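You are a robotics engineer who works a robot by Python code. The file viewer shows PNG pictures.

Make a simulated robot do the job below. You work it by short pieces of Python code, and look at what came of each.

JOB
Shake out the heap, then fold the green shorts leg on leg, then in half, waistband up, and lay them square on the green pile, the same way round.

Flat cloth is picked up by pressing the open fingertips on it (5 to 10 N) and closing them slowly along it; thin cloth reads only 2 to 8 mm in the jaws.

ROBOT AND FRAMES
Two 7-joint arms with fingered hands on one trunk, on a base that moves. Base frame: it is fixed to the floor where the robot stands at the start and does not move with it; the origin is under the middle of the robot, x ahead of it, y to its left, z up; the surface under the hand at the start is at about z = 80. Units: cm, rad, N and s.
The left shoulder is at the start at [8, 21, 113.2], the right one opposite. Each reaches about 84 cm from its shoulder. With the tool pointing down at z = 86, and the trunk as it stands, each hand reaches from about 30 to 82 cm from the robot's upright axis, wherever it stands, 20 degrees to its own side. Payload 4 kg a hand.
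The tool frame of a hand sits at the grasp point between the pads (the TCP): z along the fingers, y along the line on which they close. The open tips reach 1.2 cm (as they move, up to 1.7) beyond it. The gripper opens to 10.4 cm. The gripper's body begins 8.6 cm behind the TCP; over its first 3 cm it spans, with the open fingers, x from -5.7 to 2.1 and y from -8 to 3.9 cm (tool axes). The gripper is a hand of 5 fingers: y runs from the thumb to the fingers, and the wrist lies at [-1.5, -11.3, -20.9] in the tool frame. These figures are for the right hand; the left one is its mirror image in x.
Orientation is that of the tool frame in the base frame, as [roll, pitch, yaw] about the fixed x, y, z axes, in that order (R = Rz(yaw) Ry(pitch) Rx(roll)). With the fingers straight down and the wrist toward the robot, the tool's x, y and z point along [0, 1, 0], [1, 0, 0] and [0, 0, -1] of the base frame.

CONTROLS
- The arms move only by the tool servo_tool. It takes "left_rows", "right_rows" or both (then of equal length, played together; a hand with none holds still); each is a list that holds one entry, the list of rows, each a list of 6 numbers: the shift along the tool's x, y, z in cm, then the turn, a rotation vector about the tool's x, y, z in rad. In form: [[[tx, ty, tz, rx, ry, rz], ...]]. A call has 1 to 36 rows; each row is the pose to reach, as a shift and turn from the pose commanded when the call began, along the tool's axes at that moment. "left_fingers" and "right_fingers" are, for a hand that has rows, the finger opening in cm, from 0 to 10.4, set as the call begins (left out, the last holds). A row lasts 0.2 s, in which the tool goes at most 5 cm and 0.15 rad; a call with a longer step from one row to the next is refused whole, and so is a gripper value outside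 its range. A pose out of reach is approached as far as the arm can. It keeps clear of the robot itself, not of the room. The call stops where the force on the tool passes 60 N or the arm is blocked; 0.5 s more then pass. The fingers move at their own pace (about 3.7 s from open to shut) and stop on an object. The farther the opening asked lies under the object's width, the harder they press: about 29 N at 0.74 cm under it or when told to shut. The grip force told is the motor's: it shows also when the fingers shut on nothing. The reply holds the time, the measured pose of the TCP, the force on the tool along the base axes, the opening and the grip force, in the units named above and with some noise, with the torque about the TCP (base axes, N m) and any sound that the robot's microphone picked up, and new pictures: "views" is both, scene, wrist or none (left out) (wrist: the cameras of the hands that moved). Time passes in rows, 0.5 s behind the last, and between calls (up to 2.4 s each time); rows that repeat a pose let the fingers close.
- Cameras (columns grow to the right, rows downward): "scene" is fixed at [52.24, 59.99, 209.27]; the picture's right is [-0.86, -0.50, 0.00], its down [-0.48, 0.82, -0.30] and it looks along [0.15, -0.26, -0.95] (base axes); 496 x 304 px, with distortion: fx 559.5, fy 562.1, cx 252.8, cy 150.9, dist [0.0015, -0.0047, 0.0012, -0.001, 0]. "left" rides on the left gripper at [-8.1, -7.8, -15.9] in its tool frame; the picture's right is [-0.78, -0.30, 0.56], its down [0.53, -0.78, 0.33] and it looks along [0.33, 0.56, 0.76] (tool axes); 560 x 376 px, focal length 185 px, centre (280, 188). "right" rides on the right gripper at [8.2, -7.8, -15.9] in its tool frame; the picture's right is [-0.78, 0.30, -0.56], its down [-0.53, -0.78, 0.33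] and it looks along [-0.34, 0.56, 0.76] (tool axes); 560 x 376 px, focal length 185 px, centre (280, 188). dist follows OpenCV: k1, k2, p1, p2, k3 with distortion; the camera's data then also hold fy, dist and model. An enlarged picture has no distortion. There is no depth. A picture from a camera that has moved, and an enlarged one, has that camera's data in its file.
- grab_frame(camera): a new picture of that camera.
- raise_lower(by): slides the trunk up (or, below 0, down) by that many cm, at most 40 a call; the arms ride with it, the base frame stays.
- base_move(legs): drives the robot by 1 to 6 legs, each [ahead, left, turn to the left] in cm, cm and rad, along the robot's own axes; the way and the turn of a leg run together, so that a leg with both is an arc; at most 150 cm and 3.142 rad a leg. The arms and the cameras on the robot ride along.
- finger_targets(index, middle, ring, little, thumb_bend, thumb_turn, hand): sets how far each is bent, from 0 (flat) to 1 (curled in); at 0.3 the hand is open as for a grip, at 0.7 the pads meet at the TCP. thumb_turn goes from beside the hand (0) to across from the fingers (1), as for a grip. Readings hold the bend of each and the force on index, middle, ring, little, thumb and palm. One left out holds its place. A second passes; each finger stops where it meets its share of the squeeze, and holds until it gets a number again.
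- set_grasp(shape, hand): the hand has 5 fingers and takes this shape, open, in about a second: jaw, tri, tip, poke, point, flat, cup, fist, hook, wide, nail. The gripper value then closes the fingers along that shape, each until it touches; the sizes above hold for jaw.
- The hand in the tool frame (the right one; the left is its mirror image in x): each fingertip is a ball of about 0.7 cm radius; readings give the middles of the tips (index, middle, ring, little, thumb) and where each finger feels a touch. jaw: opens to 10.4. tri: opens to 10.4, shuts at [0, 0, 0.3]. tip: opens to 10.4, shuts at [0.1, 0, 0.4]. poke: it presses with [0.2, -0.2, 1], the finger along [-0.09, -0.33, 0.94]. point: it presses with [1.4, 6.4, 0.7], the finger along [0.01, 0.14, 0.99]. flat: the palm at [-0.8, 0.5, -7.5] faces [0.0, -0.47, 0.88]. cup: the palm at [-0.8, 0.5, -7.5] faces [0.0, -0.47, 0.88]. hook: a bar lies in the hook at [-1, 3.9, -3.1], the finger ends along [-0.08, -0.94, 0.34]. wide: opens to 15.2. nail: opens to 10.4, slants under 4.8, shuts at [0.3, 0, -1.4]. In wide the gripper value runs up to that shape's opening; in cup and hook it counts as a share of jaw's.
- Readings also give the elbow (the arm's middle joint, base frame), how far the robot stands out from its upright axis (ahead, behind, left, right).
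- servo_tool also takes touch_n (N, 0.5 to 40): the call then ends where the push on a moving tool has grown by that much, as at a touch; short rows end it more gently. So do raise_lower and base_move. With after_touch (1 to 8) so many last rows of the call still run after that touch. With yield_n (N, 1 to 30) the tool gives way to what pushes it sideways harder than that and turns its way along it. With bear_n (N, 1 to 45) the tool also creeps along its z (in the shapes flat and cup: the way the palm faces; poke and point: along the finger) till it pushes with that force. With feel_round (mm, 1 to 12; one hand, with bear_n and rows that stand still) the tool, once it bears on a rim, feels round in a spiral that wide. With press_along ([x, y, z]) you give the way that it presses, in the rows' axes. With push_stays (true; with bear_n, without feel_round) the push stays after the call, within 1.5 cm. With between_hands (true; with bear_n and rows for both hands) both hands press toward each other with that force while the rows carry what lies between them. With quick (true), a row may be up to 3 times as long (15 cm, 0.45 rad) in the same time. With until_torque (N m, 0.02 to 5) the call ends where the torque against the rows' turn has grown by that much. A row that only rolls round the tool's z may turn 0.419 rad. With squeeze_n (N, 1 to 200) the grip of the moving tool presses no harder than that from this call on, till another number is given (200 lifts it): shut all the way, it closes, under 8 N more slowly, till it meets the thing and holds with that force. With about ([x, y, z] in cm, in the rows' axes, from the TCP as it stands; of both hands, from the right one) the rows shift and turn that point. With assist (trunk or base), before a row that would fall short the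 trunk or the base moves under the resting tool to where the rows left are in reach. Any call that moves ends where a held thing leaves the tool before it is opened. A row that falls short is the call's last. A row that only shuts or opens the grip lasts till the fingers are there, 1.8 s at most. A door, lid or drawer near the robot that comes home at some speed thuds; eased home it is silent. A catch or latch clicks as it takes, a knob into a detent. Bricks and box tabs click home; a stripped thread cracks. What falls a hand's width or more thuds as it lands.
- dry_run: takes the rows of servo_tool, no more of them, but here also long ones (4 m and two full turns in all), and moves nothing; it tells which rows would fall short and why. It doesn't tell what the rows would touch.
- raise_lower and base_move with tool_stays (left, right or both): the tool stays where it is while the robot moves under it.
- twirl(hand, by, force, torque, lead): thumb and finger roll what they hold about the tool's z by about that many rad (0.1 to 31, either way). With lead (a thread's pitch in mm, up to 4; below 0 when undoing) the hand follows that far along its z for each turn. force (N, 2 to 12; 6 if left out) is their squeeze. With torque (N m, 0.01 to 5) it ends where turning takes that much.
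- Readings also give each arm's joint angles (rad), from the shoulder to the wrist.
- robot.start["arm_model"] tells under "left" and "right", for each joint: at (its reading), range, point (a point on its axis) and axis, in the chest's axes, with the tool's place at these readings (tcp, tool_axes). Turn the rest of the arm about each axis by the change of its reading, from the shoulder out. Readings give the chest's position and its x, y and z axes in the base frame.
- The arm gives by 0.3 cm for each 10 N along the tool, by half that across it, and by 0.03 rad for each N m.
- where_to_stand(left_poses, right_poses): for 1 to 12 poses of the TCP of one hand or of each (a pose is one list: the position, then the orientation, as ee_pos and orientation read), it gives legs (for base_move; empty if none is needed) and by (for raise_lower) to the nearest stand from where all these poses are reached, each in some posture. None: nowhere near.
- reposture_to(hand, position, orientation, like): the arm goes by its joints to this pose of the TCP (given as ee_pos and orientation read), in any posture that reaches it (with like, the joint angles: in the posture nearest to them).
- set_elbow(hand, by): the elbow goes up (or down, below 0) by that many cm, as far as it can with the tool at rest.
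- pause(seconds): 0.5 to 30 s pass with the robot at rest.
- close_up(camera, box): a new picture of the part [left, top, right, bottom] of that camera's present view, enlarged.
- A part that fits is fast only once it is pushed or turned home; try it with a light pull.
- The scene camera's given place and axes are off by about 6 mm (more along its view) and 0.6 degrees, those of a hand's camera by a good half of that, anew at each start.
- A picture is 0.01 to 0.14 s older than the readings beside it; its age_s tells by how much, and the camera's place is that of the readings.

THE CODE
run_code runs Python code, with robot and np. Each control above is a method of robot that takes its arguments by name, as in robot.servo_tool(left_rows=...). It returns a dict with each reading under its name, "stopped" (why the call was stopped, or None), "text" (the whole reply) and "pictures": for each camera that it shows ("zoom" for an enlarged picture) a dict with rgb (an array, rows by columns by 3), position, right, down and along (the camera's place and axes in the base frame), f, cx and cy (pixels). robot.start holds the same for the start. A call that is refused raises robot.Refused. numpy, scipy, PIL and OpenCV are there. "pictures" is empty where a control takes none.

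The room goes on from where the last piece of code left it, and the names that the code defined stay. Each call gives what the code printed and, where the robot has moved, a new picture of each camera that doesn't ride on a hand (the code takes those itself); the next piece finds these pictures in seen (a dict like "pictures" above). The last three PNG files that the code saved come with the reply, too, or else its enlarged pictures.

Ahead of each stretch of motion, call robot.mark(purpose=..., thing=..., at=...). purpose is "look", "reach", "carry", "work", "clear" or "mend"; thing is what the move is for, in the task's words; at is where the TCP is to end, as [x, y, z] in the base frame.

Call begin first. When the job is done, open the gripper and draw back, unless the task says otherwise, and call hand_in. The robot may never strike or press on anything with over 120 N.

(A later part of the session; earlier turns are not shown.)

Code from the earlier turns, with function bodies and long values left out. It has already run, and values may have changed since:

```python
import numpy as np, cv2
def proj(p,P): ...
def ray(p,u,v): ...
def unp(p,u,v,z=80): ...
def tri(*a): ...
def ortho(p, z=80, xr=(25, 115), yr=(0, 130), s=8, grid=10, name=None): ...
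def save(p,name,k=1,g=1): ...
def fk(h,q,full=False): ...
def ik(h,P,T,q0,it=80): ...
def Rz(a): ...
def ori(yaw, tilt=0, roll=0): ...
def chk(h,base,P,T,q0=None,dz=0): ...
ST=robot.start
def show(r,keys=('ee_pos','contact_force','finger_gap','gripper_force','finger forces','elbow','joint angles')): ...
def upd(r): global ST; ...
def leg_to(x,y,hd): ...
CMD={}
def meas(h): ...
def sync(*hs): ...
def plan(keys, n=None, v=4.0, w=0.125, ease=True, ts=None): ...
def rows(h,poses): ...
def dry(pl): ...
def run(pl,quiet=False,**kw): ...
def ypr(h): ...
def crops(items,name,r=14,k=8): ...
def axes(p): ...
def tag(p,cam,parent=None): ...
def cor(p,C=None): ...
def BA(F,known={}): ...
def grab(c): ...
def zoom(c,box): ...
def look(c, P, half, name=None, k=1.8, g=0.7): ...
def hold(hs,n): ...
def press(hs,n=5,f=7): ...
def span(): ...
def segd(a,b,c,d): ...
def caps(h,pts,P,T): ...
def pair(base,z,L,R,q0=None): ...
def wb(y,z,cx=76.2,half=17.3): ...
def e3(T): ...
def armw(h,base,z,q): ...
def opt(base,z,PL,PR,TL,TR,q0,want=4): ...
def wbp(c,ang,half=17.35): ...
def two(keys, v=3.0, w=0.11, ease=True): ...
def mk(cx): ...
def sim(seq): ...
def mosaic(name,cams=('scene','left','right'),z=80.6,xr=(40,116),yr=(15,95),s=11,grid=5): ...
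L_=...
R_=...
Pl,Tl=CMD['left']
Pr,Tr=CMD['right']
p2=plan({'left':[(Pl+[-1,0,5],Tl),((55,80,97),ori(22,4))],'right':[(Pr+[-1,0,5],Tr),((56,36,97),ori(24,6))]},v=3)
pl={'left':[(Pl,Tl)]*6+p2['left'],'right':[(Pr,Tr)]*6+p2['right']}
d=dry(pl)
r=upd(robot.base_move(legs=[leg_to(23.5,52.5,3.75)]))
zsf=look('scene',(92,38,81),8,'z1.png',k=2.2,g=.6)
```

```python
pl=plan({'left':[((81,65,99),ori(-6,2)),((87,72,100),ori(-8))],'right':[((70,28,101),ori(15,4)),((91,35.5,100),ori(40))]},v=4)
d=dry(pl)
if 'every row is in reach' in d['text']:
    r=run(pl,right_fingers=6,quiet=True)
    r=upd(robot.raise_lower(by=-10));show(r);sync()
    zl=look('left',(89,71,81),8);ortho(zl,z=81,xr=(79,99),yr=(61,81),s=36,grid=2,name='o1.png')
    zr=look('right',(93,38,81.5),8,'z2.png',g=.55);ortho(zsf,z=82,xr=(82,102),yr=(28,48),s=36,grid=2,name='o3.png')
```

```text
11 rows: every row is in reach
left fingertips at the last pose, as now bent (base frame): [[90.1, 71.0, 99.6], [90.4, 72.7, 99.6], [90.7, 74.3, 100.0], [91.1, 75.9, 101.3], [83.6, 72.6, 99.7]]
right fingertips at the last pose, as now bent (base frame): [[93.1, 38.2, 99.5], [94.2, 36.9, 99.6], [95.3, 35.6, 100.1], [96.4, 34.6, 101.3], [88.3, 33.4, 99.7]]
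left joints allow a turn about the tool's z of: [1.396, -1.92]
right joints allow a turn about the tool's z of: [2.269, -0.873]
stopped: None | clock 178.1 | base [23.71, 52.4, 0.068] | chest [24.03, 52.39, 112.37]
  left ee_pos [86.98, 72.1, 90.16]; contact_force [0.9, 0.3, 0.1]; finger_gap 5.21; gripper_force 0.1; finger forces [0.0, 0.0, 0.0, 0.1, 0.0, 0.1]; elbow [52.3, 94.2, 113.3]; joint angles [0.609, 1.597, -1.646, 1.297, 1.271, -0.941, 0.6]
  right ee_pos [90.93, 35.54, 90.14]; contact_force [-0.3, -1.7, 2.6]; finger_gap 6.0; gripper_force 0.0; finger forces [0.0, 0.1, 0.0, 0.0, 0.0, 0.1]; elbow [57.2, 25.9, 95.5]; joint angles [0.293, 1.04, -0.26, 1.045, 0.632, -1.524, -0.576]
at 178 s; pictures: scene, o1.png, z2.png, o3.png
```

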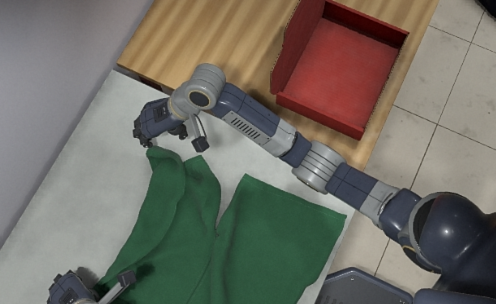

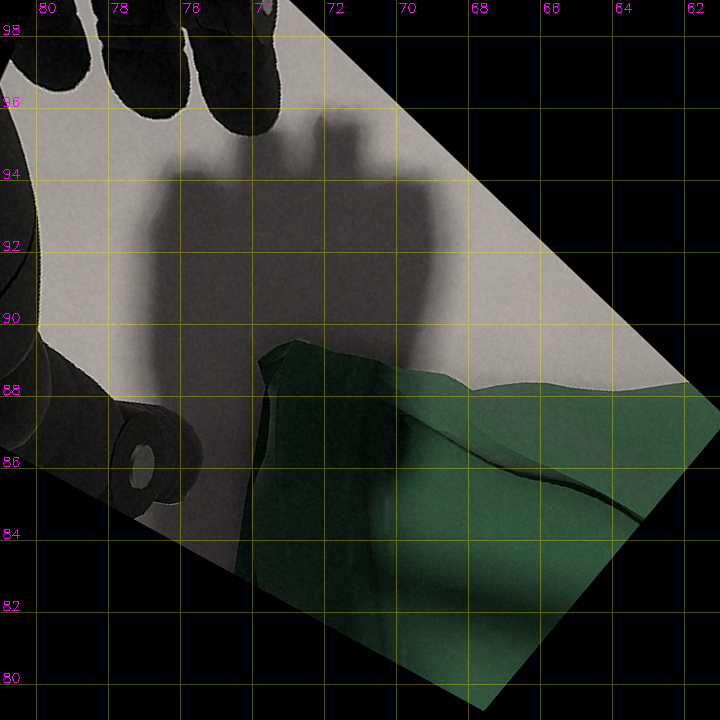

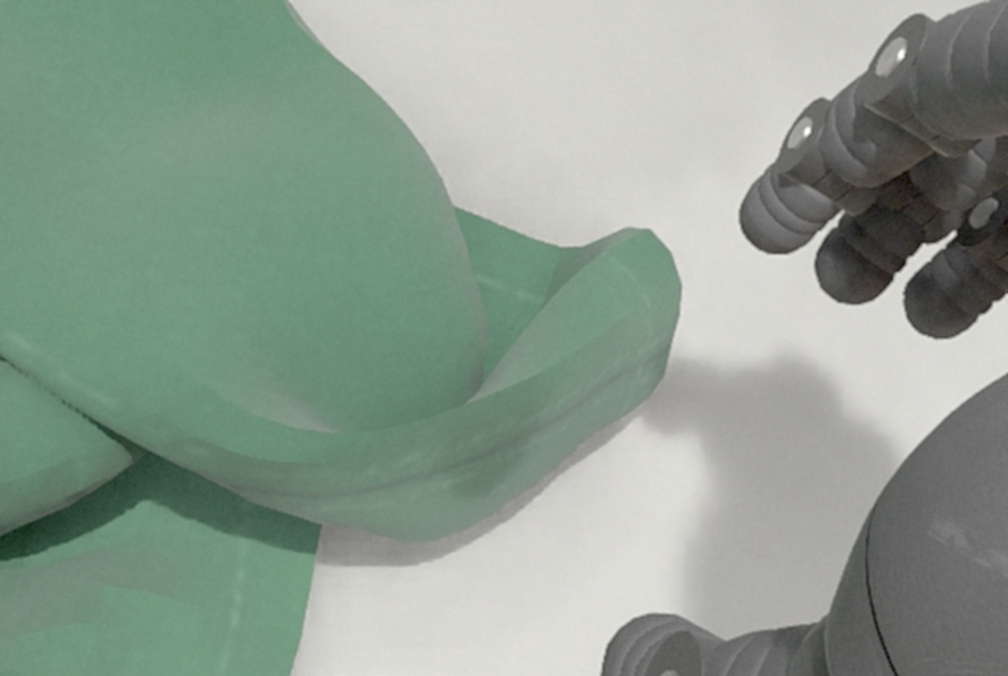

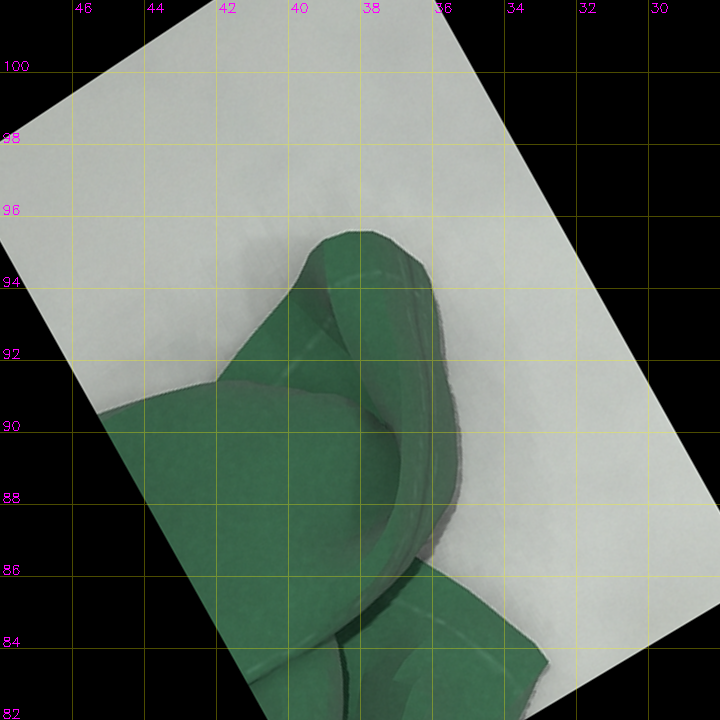

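```python
robot.mark(purpose='reach',thing='far waist and hem corners of the green shorts',at=[94,36.7,81.3])
pl=plan({'left':[((88.6,71.5,85.5),ori(-8)),((88.7,71.4,82.2),ori(-8))],'right':[((93.7,36.5,85.8),ori(47)),((94,36.7,82.2),ori(48))]},v=2.2)
d=dry(pl)
if 'every row is in reach' in d['text']:
    r=run(pl,quiet=True)
    press(['left','right'])
    look('left',(88.7,71.5,81),6,'z1.png',g=.45);look('right',(94,37,81),6,'z2.png',g=.5)
```

```text
5 rows: every row is in reach
left fingertips at the last pose, as now bent (base frame): [[91.9, 70.4, 81.7], [92.1, 72.1, 81.7], [92.4, 73.7, 82.1], [92.8, 75.2, 83.4], [85.3, 71.9, 81.8]]
right fingertips at the last pose, as now bent (base frame): [[96.0, 39.9, 81.6], [97.3, 38.8, 81.7], [98.6, 37.8, 82.1], [99.9, 36.9, 83.3], [91.5, 33.9, 81.8]]
left joints allow a turn about the tool's z of: [1.222, -1.745]
right joints allow a turn about the tool's z of: [2.094, -0.349]
left joints allow a turn about the tool's z of: [1.222, -1.745]
right joints allow a turn about the tool's z of: [2.094, -0.349]
left [88.69, 71.43, 81.29] [0.3, 0.5, 6.9]
right [94.04, 36.76, 81.18] [-0.6, -0.6, 7.9]
at 181 s; pictures: scene, z1.png, z2.png
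```

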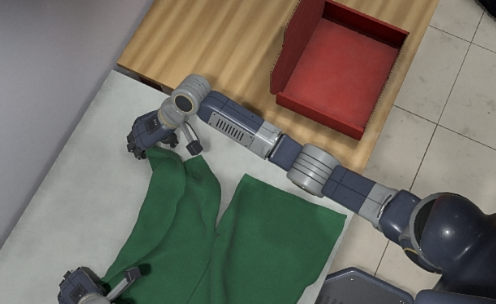

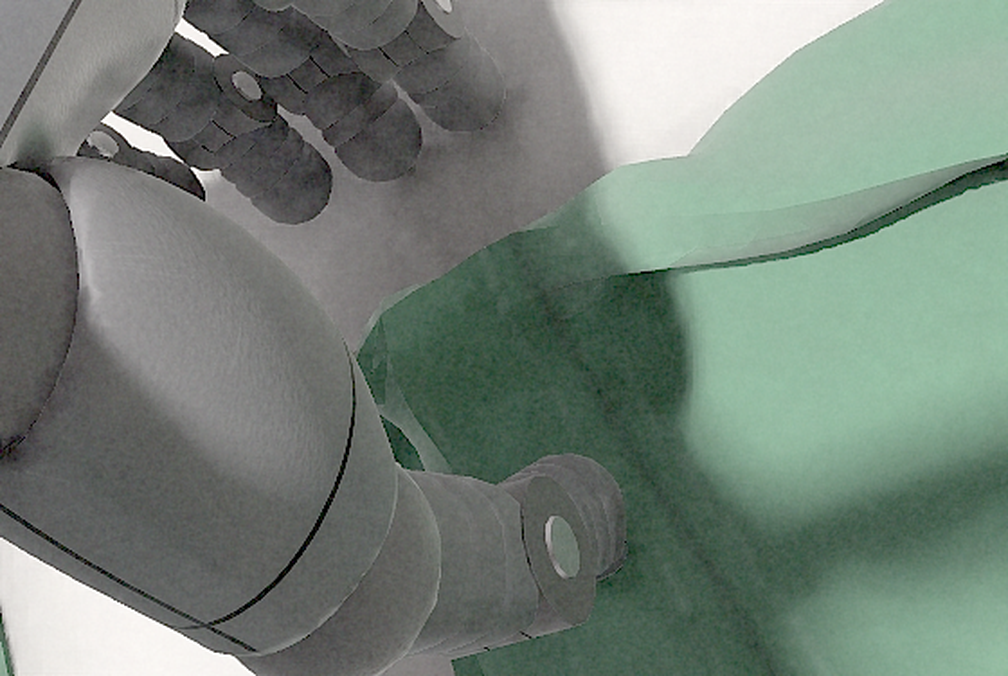

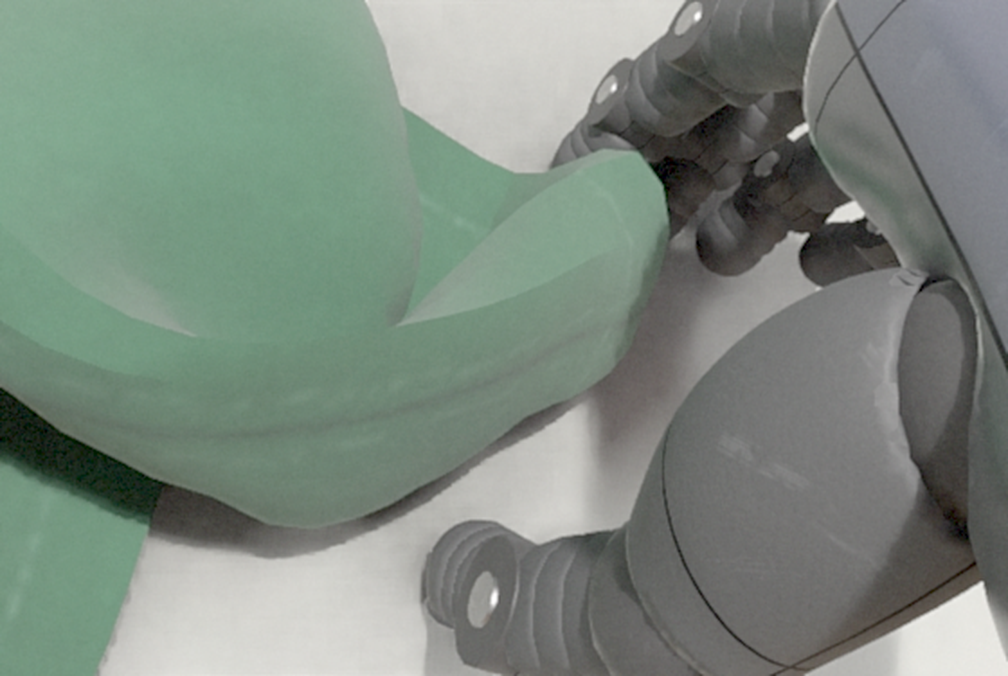

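```python
r=run(hold(['left','right'],8),bear_n=6,left_fingers=0,right_fingers=0,quiet=True)
print(ST['left_fingertips'],ST['right_fingertips'])
robot.mark(purpose='work',thing='lay the far half of the green shorts flat',at=[81,34,107])
L_=[((88.5,71.8,85),ori(-7)),((84,74.5,92),ori(-2,3)),((78,76.3,96.5),ori(2,5))]
R_=[((93.7,36.4,86),ori(42)),((88,34.5,99),ori(15,6)),((81,34.3,107),ori(-2,10))]
print([round(float(np.linalg.norm(np.subtract(a[0],b[0]))),1) for a,b in zip(L_,R_)])
pl=plan({'left':L_,'right':R_},v=2.6)
d=dry(pl)
if 'every row is in reach' in d['text']:
    r=run(pl);print(span())
    save(grab('left'),'l.png',2,.55);save(grab('right'),'r.png',2,.55);look('scene',(76,44,88),28,'z3.png',k=2.1,g=.6)
```

```text
left joints allow a turn about the tool's z of: [1.222, -1.745]
right joints allow a turn about the tool's z of: [2.094, -0.349]
[[-0.54, -0.14, 0.3], [1.11, -0.33, 0.32], [2.84, -0.02, 0.02], [4.23, 0.05, -1.2], [0.03, -1.56, 0.22]] [[0.62, 0.33, 0.36], [-1.08, 0.03, 0.4], [-2.78, -0.04, -0.06], [-4.31, 0.22, -1.13], [-0.17, -0.12, 0.21]]
[35.8, 40.8, 43.4]
12 rows: every row is in reach
left fingertips at the last pose, as now bent (base frame): [[77.9, 75.6, 95.9], [77.7, 77.3, 95.9], [77.9, 79.0, 96.2], [77.8, 80.5, 97.4], [76.4, 76.1, 95.9]]
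right fingertips at the last pose, as now bent (base frame): [[81.4, 35.2, 106.4], [81.0, 33.4, 106.3], [80.9, 31.7, 106.7], [80.8, 30.2, 107.9], [80.9, 34.3, 106.5]]
left joints allow a turn about the tool's z of: [2.618, -2.618]
right joints allow a turn about the tool's z of: [1.047, -2.443]
stopped: None | clock 188.4 | base [23.71, 52.4, 0.068] | chest [23.96, 52.43, 112.27]
  left ee_pos [77.94, 76.2, 96.19]; contact_force [0.0, -1.2, -1.4]; finger_gap 0.0; gripper_force 29.4; finger forces [0.0, 0.1, 0.0, 0.0, 0.0, 0.1]; elbow [44.8, 99.7, 117.2]; joint angles [0.922, 1.737, -1.559, 1.782, 1.134, -1.091, 0.99]
  right ee_pos [80.99, 34.51, 106.76]; contact_force [-0.7, -1.1, 1.0]; finger_gap 0.0; gripper_force 28.8; finger forces [0.1, 0.0, 0.1, 0.1, 0.0, 0.1]; elbow [58.5, 27.0, 97.1]; joint angles [0.241, 1.105, -0.269, 1.751, 0.185, -1.997, 0.244]
43.11709057902679
at 191 s; pictures: scene, l.png, r.png, z3.png
```

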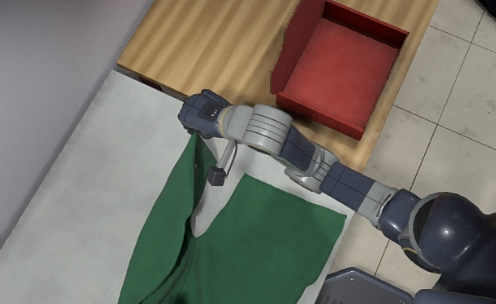

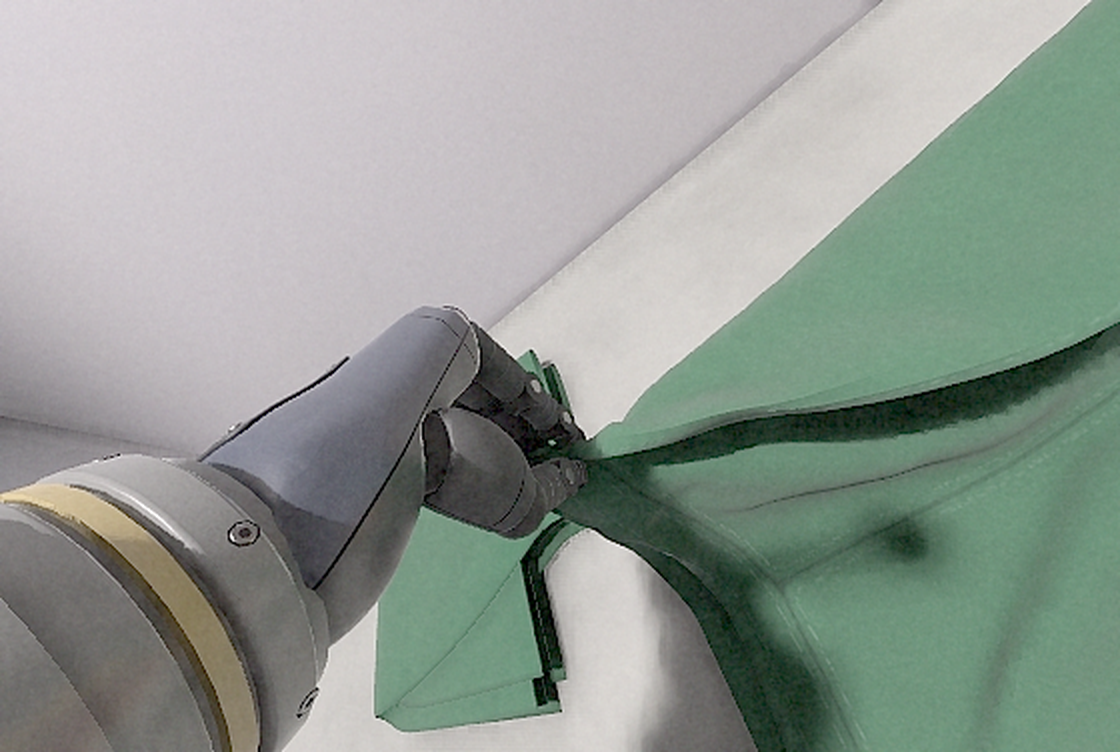

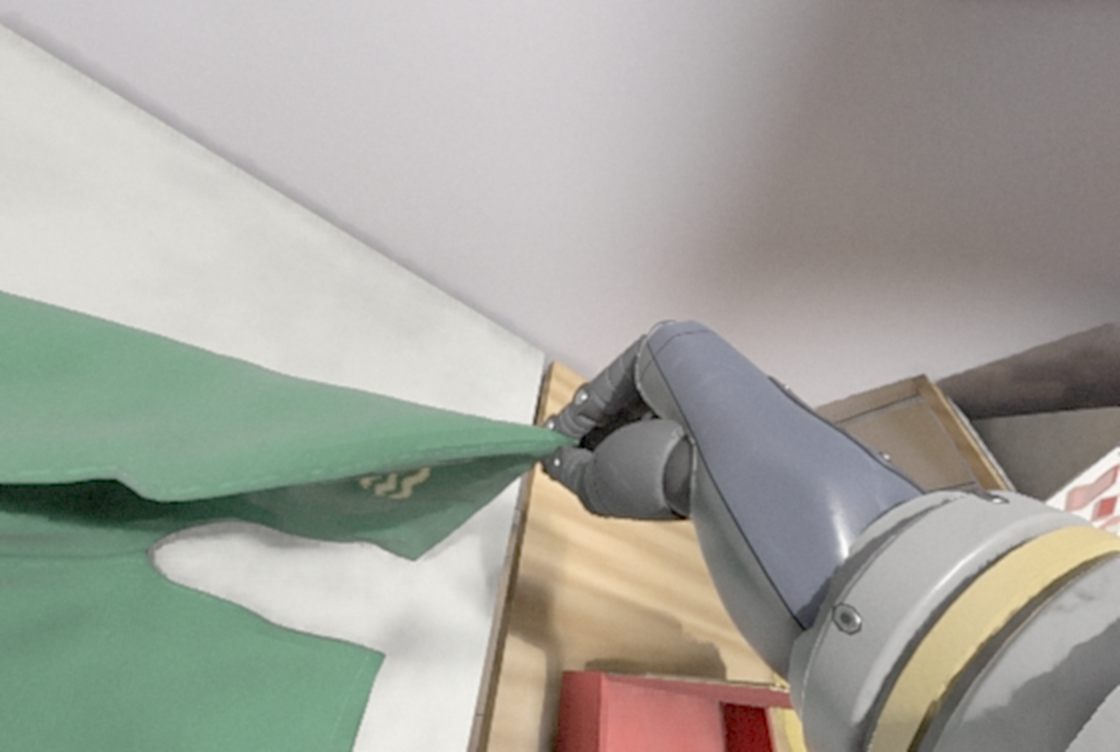

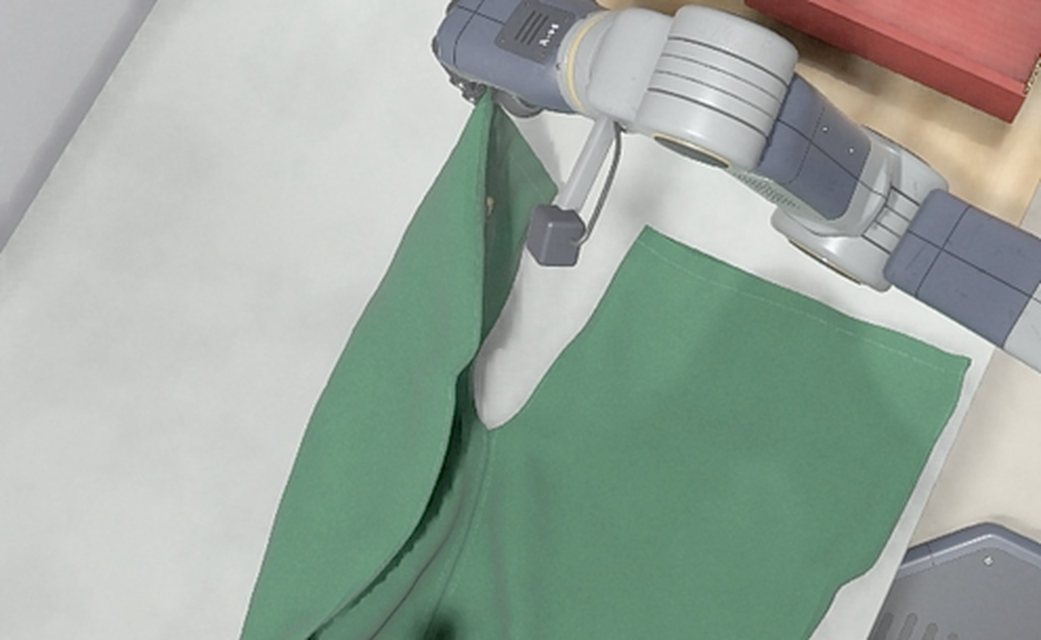

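```python
robot.mark(purpose='work',thing='lay the far half of the green shorts flat',at=[102,35,84])
L_=[((85,76.5,90.5),ori(2,2)),((89,76.7,86),ori(3,-4)),((89.6,76.7,83.5),ori(3,-6))]
R_=[((92,34.8,97.5),ori(-3,6)),((100.3,35,88.5),ori(-3,2)),((102.2,35,83.8),ori(-3,0))]
print([round(float(np.linalg.norm(np.subtract(a[0],b[0]))),1) for a,b in zip(L_,R_)])
pl=plan({'left':L_,'right':R_},v=3.2)
d=dry(pl)
if 'every row is in reach' in d['text']:
    r=run(pl);print(span())
    mosaic('o')
```

```text
[42.9, 43.3, 43.6]
10 rows: every row is in reach
left fingertips at the last pose, as now bent (base frame): [[89.5, 76.1, 82.9], [89.2, 77.8, 83.0], [89.4, 79.5, 83.2], [89.6, 81.0, 84.4], [88.1, 76.6, 83.2]]
right fingertips at the last pose, as now bent (base frame): [[102.5, 35.7, 83.1], [102.1, 33.9, 83.1], [102.0, 32.2, 83.5], [102.1, 30.7, 84.7], [102.0, 34.8, 83.3]]
left joints allow a turn about the tool's z of: [1.047, -1.396]
right joints allow a turn about the tool's z of: [0.524, -0.349]
stopped: None | clock 193.1 | base [23.71, 52.4, 0.068] | chest [24.07, 52.41, 112.17]
  left ee_pos [89.55, 76.72, 83.18]; contact_force [0.5, -0.6, 0.5]; finger_gap 0.0; gripper_force 29.3; finger forces [0.0, 0.0, 0.1, 0.0, 0.0, 0.0]; elbow [54.1, 92.0, 109.7]; joint angles [0.517, 1.48, -1.684, 1.019, 1.244, -0.965, 0.609]
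  right ee_pos [102.17, 34.94, 83.47]; contact_force [-0.8, -1.2, 1.8]; finger_gap 0.0; gripper_force 28.7; finger forces [0.1, 0.0, 0.1, 0.0, 0.0, 0.0]; elbow [60.8, 30.9, 100.6]; joint angles [0.087, 1.237, -0.278, 0.419, 0.15, -1.002, 0.18]
43.64535370460411
at 193 s; pictures: scene, o_scene.png, o_left.png, o_right.png
```

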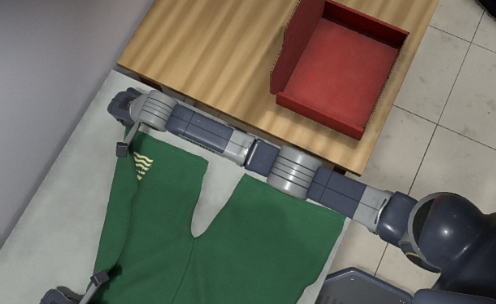

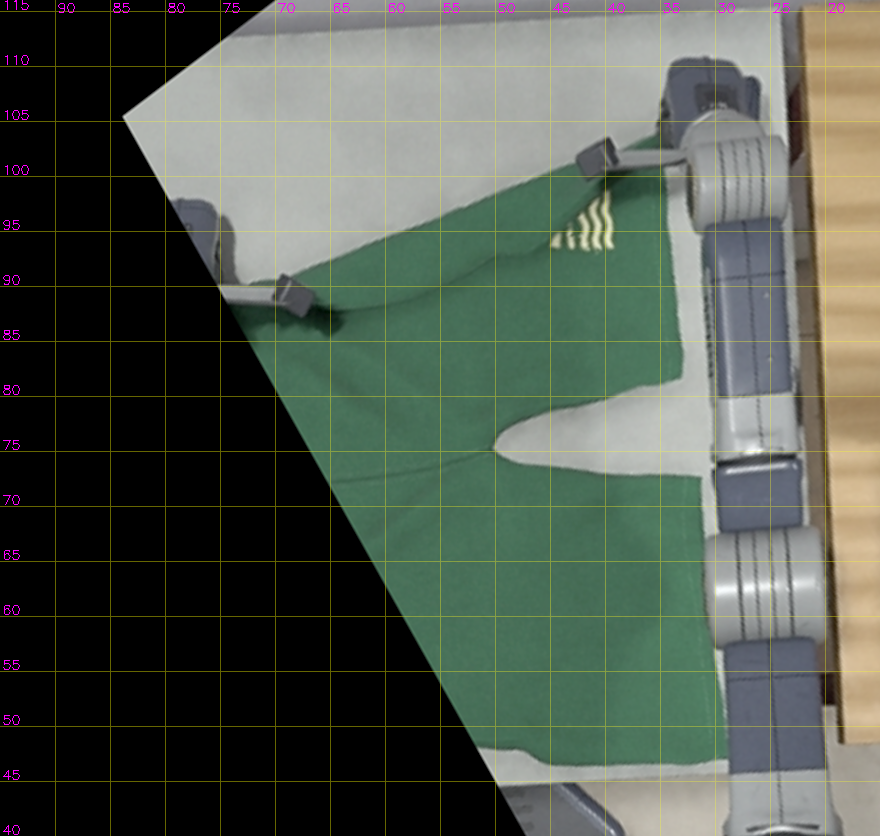

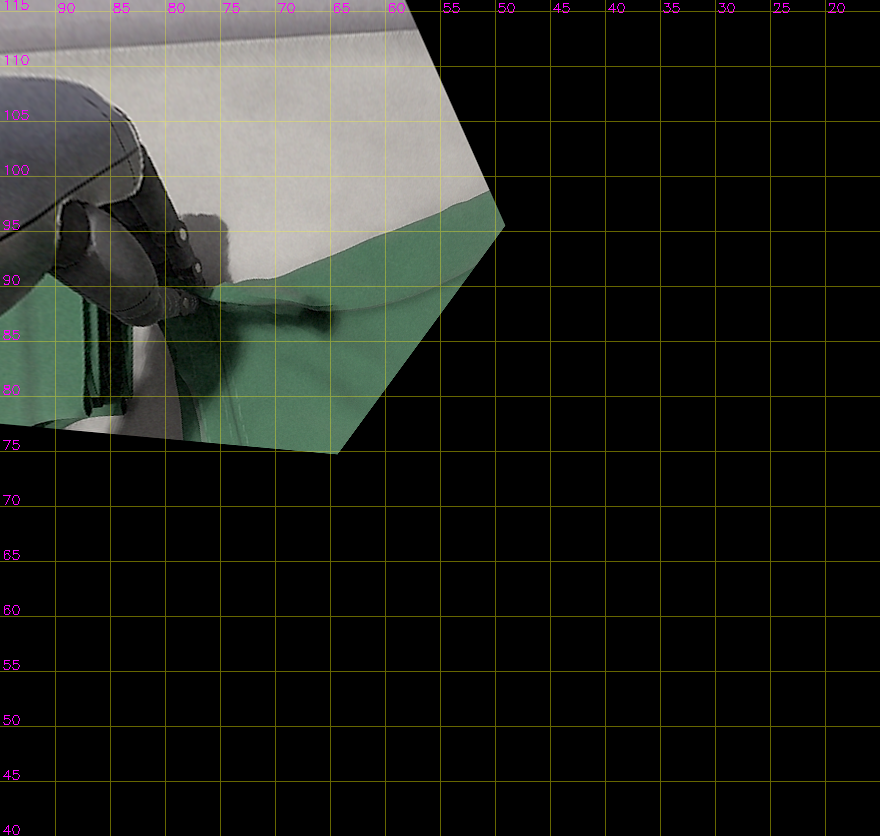

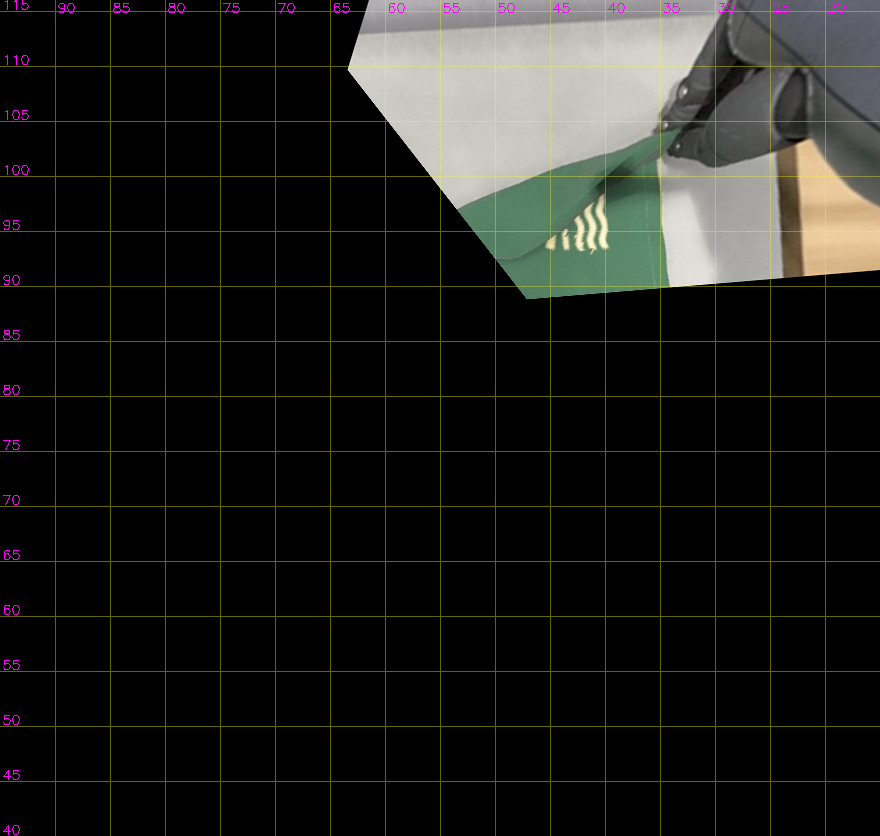

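```python
robot.mark(purpose='work',thing='fold the green shorts leg on leg',at=[77,33.2,104.5])
L_=[((87,76.7,88),ori(3,-2)),((80,76.3,94.5),ori(4,3)),((71.5,75.8,96.5),ori(8,6))]
R_=[((99.5,34.9,90),ori(-3,3)),((90,34.3,100.5),ori(0,8)),((76.5,33.3,104.5),ori(6,11))]
print([round(float(np.linalg.norm(np.subtract(a[0],b[0]))),1) for a,b in zip(L_,R_)])
pl=plan({'left':L_,'right':R_},v=3.0)
d=dry(pl)
if 'every row is in reach' in d['text']:
    r=run(pl);print(span())
    q=None
    for f in (0,.25,.5,.75,1):
        b=np.array([24,52.4,3.9])*(1-f)+np.array([12.8,52.5,33])*f
        el,er,cl,q,A,B=pair(b,112.3,CMD['left'],CMD['right'],q);print(b,round(el,1),round(er,1),round(cl,1),q[0],q[1],B[3])
    save(grab('left'),'l.png',2,.55);save(grab('right'),'r.png',2,.55)
```

```text
[43.7, 43.6, 43.5]
12 rows: every row is in reach
left fingertips at the last pose, as now bent (base frame): [[71.5, 75.0, 95.9], [71.1, 76.7, 95.9], [71.1, 78.4, 96.2], [70.8, 79.9, 97.4], [70.0, 75.4, 95.9]]
right fingertips at the last pose, as now bent (base frame): [[76.8, 34.2, 103.9], [76.6, 32.4, 103.8], [76.7, 30.7, 104.2], [76.9, 29.2, 105.5], [76.4, 33.3, 104.0]]
left joints allow a turn about the tool's z of: [3.665, -2.094]
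right joints allow a turn about the tool's z of: [1.047, -2.443]
stopped: None | clock 196.0 | base [23.71, 52.4, 0.068] | chest [23.92, 52.36, 112.42]
  left ee_pos [71.47, 75.6, 96.19]; contact_force [1.2, -0.1, 0.1]; finger_gap 0.0; gripper_force 28.3; finger forces [0.1, 0.0, 0.0, 0.0, 0.0, 0.0]; elbow [42.5, 101.0, 116.3]; joint angles [1.011, 1.705, -1.506, 2.053, 1.016, -1.269, 1.232]
  right ee_pos [76.47, 33.43, 104.24]; contact_force [0.1, -1.8, 1.2]; finger_gap 0.0; gripper_force 28.9; finger forces [0.0, 0.0, 0.0, 0.0, 0.0, 0.0]; elbow [55.5, 24.2, 94.0]; joint angles [0.375, 0.972, -0.297, 1.96, 0.365, -2.012, 0.185]
43.22165429504058
[24.  52.4  3.9] 0.0 0.0 22.0 [ 1.03  1.7  -1.5   2.04  1.03 -1.26  1.21] [ 0.49  1.02 -0.43  1.95  0.5  -1.97  0.29] [55.25 20.85 95.01]
[21.2  52.42 11.18] 0.0 0.0 22.0 [ 0.76  1.7  -1.53  1.83  1.04 -1.21  1.14] [ 0.65  1.02 -0.41  1.94  0.51 -1.96  0.26] [54.62 21.6  94.92]
[18.4  52.45 18.45] 0.0 0.0 22.0 [ 0.5   1.69 -1.55  1.6   1.06 -1.16  1.05] [ 0.78  1.   -0.36  1.91  0.51 -1.95  0.19] [53.96 23.36 94.6 ]
[15.6  52.48 25.73] 0.0 0.0 22.0 [ 0.24  1.67 -1.56  1.34  1.09 -1.1   0.92] [ 0.92  1.   -0.3   1.88  0.5  -1.94  0.11] [53.15 25.32 94.42]
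[12.8 52.5 33. ] 0.0 0.0 22.0 [-0.03  1.65 -1.56  1.04  1.14 -1.03  0.76] [ 1.05  1.   -0.24  1.82  0.5  -1.92  0.03] [52.19 27.47 94.43]
at 197 s; pictures: scene, l.png, r.png
```

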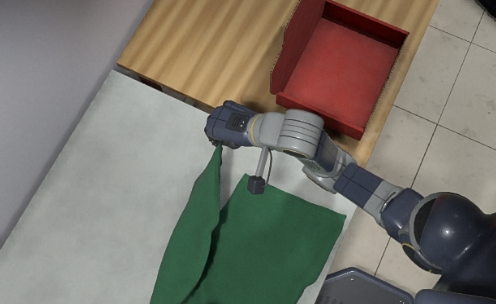

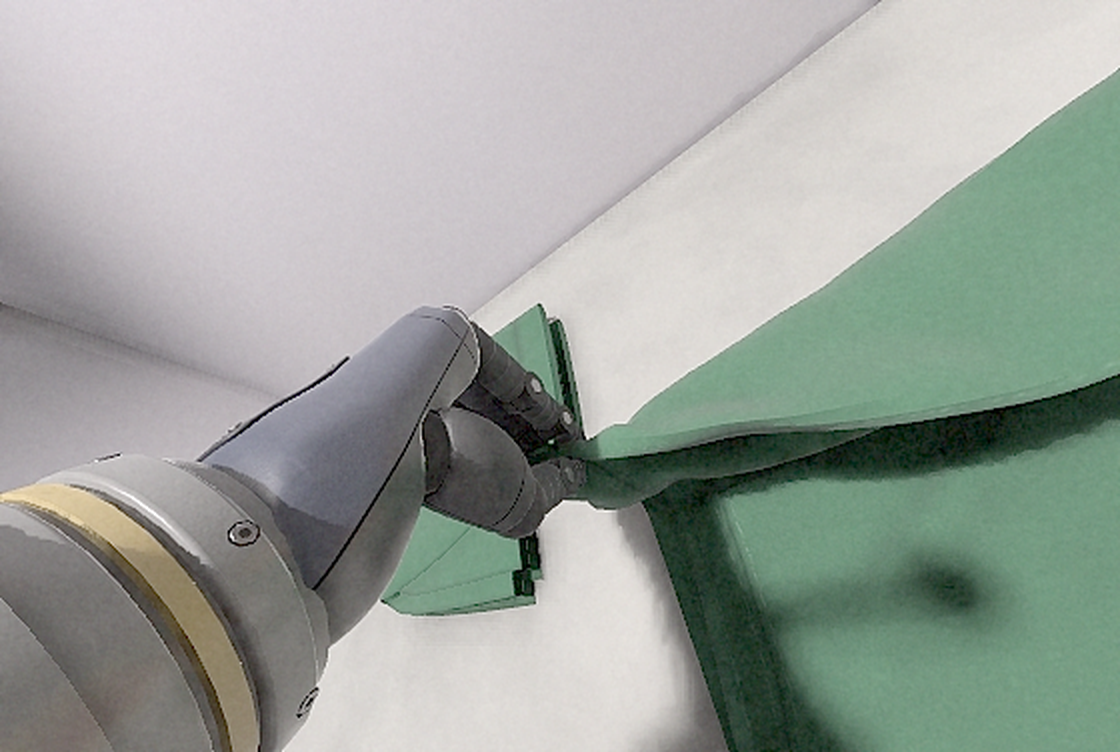

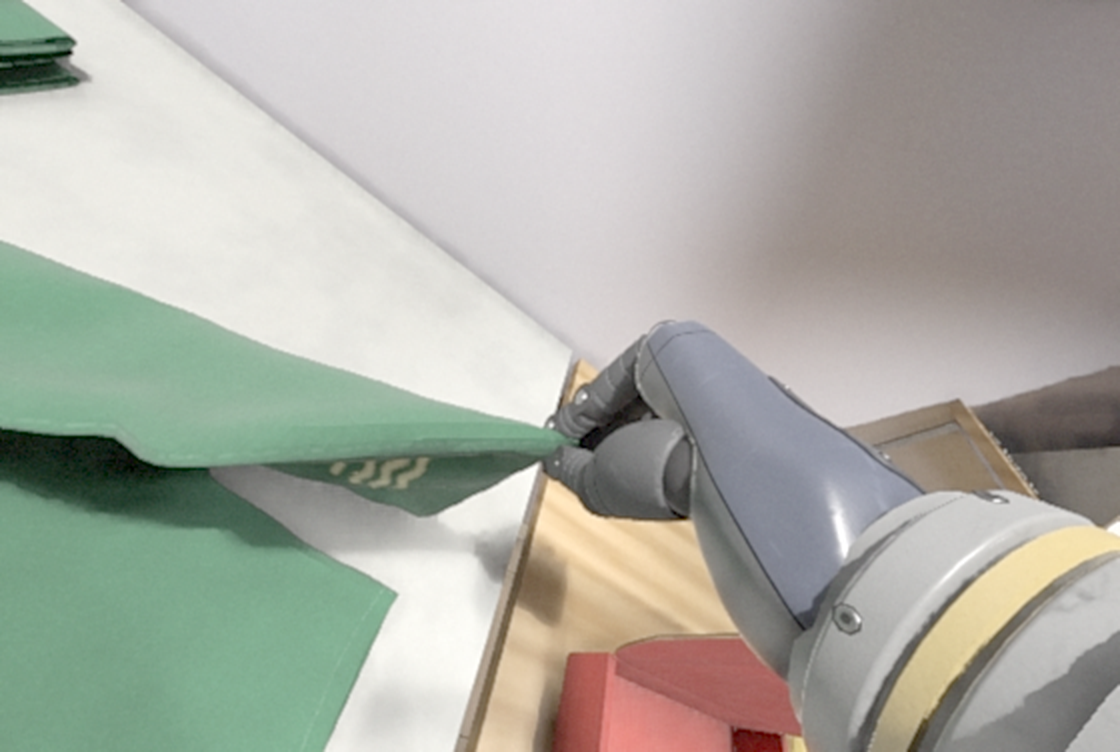

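```python
r=upd(robot.raise_lower(by=10.5,tool_stays='both'));show(r)
if not r['stopped']:
    r=upd(robot.base_move(legs=[leg_to(12.5,53.3,33)],tool_stays='both'));show(r)
sync();print(span(),ypr('left'),ypr('right'))
mosaic('o',cams=('scene','left'));save(grab('right'),'r.png',2,.55)
```

```text
stopped: None | clock 199.6 | base [23.71, 52.4, 0.068] | chest [23.98, 52.42, 122.58]
  left ee_pos [71.54, 75.62, 96.19]; contact_force [1.2, -0.3, -1.0]; finger_gap 0.0; gripper_force 29.5; finger forces [0.0, 0.0, 0.0, 0.0, 0.0, 0.1]; elbow [43.2, 100.9, 120.9]; joint angles [0.99, 1.497, -1.805, 2.026, 0.653, -1.152, 1.363]
  right ee_pos [76.52, 33.54, 104.22]; contact_force [0.5, -0.9, 1.0]; finger_gap 0.0; gripper_force 28.8; finger forces [0.0, 0.0, 0.1, 0.0, 0.0, 0.0]; elbow [47.1, 25.6, 96.8]; joint angles [0.44, 0.599, -0.389, 2.028, 0.246, -1.726, 0.099]
stopped: None | clock 204.8 | base [12.1, 53.46, 0.574] | chest [12.73, 53.32, 122.82]
  left ee_pos [71.55, 75.41, 96.15]; contact_force [0.7, 0.1, -0.7]; finger_gap 0.0; gripper_force 29.0; finger forces [0.1, 0.2, 0.1, 0.1, 0.0, 0.0]; elbow [32.8, 91.4, 119.6]; joint angles [-0.068, 1.457, -1.649, 1.018, 0.941, -0.897, 0.897]
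  right ee_pos [76.36, 33.23, 104.16]; contact_force [0.1, -0.3, 1.2]; finger_gap 0.0; gripper_force 28.7; finger forces [0.1, 0.1, 0.1, 0.1, 0.0, 0.0]; elbow [45.5, 34.3, 97.4]; joint angles [0.929, 0.63, -0.063, 1.88, 0.321, -1.698, -0.211]
43.20241428438924 [8.  6.  0.4] [ 5.7 10.7 -0.3]
at 205 s; pictures: scene, o_scene.png, o_left.png, r.png
```

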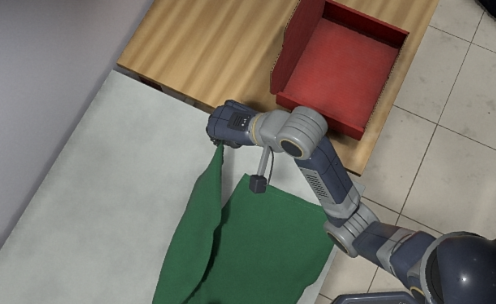

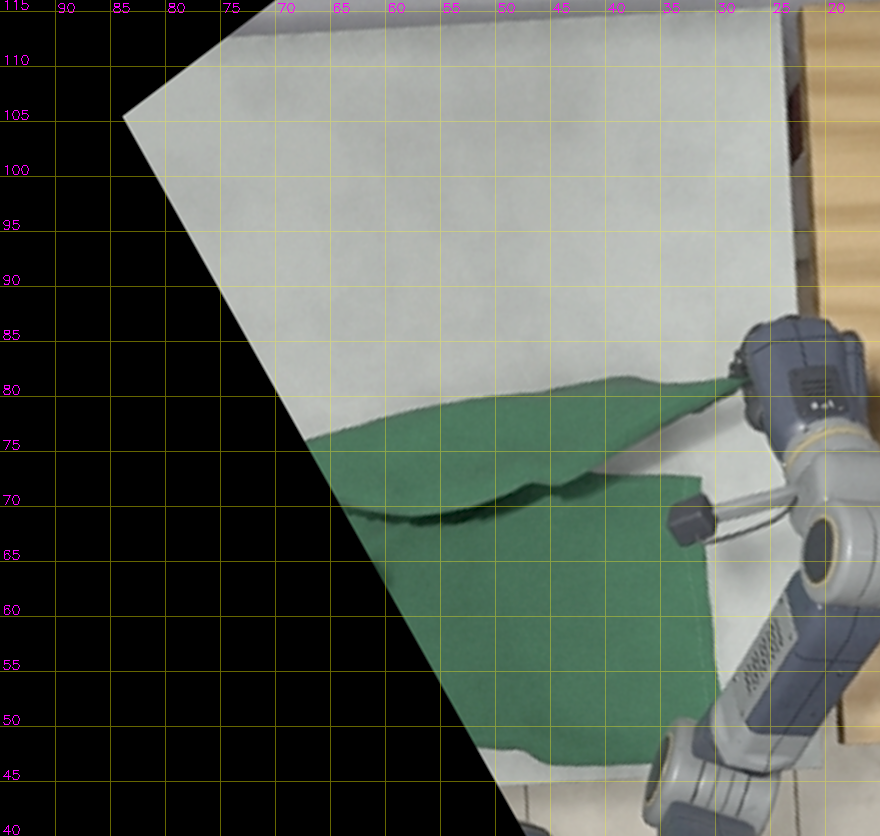

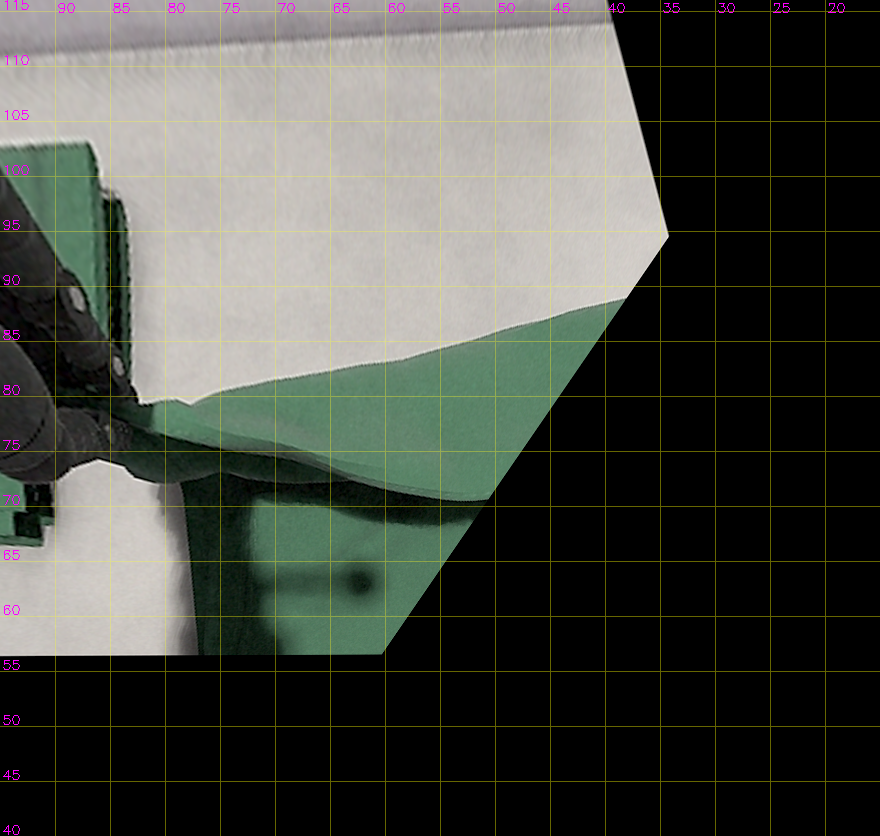

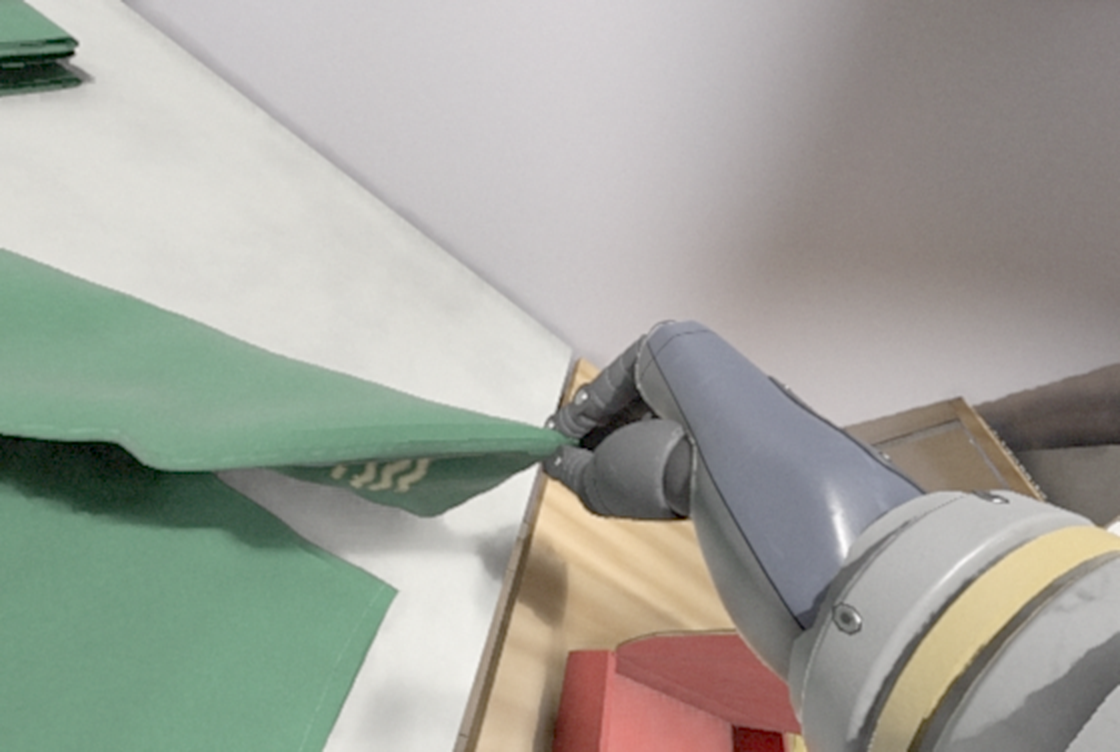

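```python
robot.mark(purpose='work',thing='fold the green shorts leg on leg',at=[48.8,31.2,86])
L_=[((69,75.4,96.8),ori(8,7)),((62.5,75,93.5),ori(8,10)),((57,74.7,88.5),ori(8,13)),((55.3,74.5,86),ori(8,14))]
R_=[((72.5,33.1,106),ori(7,11)),((61.5,32.2,100),ori(9,12)),((52,31.5,90.5),ori(11,13)),((48.9,31.3,86.3),ori(12,14))]
print([round(float(np.linalg.norm(np.subtract(a[0],b[0]))),1) for a,b in zip(L_,R_)])
pl=plan({'left':L_,'right':R_},v=2.8)
d=dry(pl)
if 'every row is in reach' in d['text']:
    r=run(pl);print(span())
    look('scene',(62,44,82),24,'z3.png',k=2.1,g=.6);save(grab('left'),'l.png',2,.55);save(grab('right'),'r.png',2,.55)
```

```text
[43.4, 43.3, 43.5, 43.7]
13 rows: every row is in reach
left fingertips at the last pose, as now bent (base frame): [[55.2, 74.0, 85.7], [54.8, 75.7, 85.7], [54.8, 77.4, 86.0], [54.4, 78.8, 87.2], [53.8, 74.4, 85.5]]
right fingertips at the last pose, as now bent (base frame): [[49.0, 32.2, 86.0], [49.1, 30.4, 85.9], [49.4, 28.7, 86.3], [49.6, 27.2, 87.5], [48.8, 31.2, 86.1]]
left joints allow a turn about the tool's z of: [6.283, -2.269]
right joints allow a turn about the tool's z of: [2.443, -0.698]
stopped: None | clock 208.3 | base [12.11, 53.46, 0.574] | chest [12.5, 53.38, 122.85]
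  left ee_pos [55.22, 74.57, 85.98]; contact_force [2.1, -0.9, -0.9]; finger_gap 0.0; gripper_force 28.9; finger forces [0.1, 0.0, 0.0, 0.1, 0.0, 0.0]; elbow [23.2, 98.2, 111.2]; joint angles [0.337, 1.147, -1.944, 1.693, 0.147, -1.011, 1.487]
  right ee_pos [48.81, 31.32, 86.28]; contact_force [0.6, -1.0, 0.4]; finger_gap 0.0; gripper_force 29.2; finger forces [0.0, 0.1, 0.1, 0.0, 0.0, 0.0]; elbow [19.1, 52.3, 97.9]; joint angles [1.36, -0.529, 0.367, 2.208, 1.035, -1.44, -1.288]
43.72345594758035
at 208 s; pictures: scene, z3.png, l.png, r.png
```

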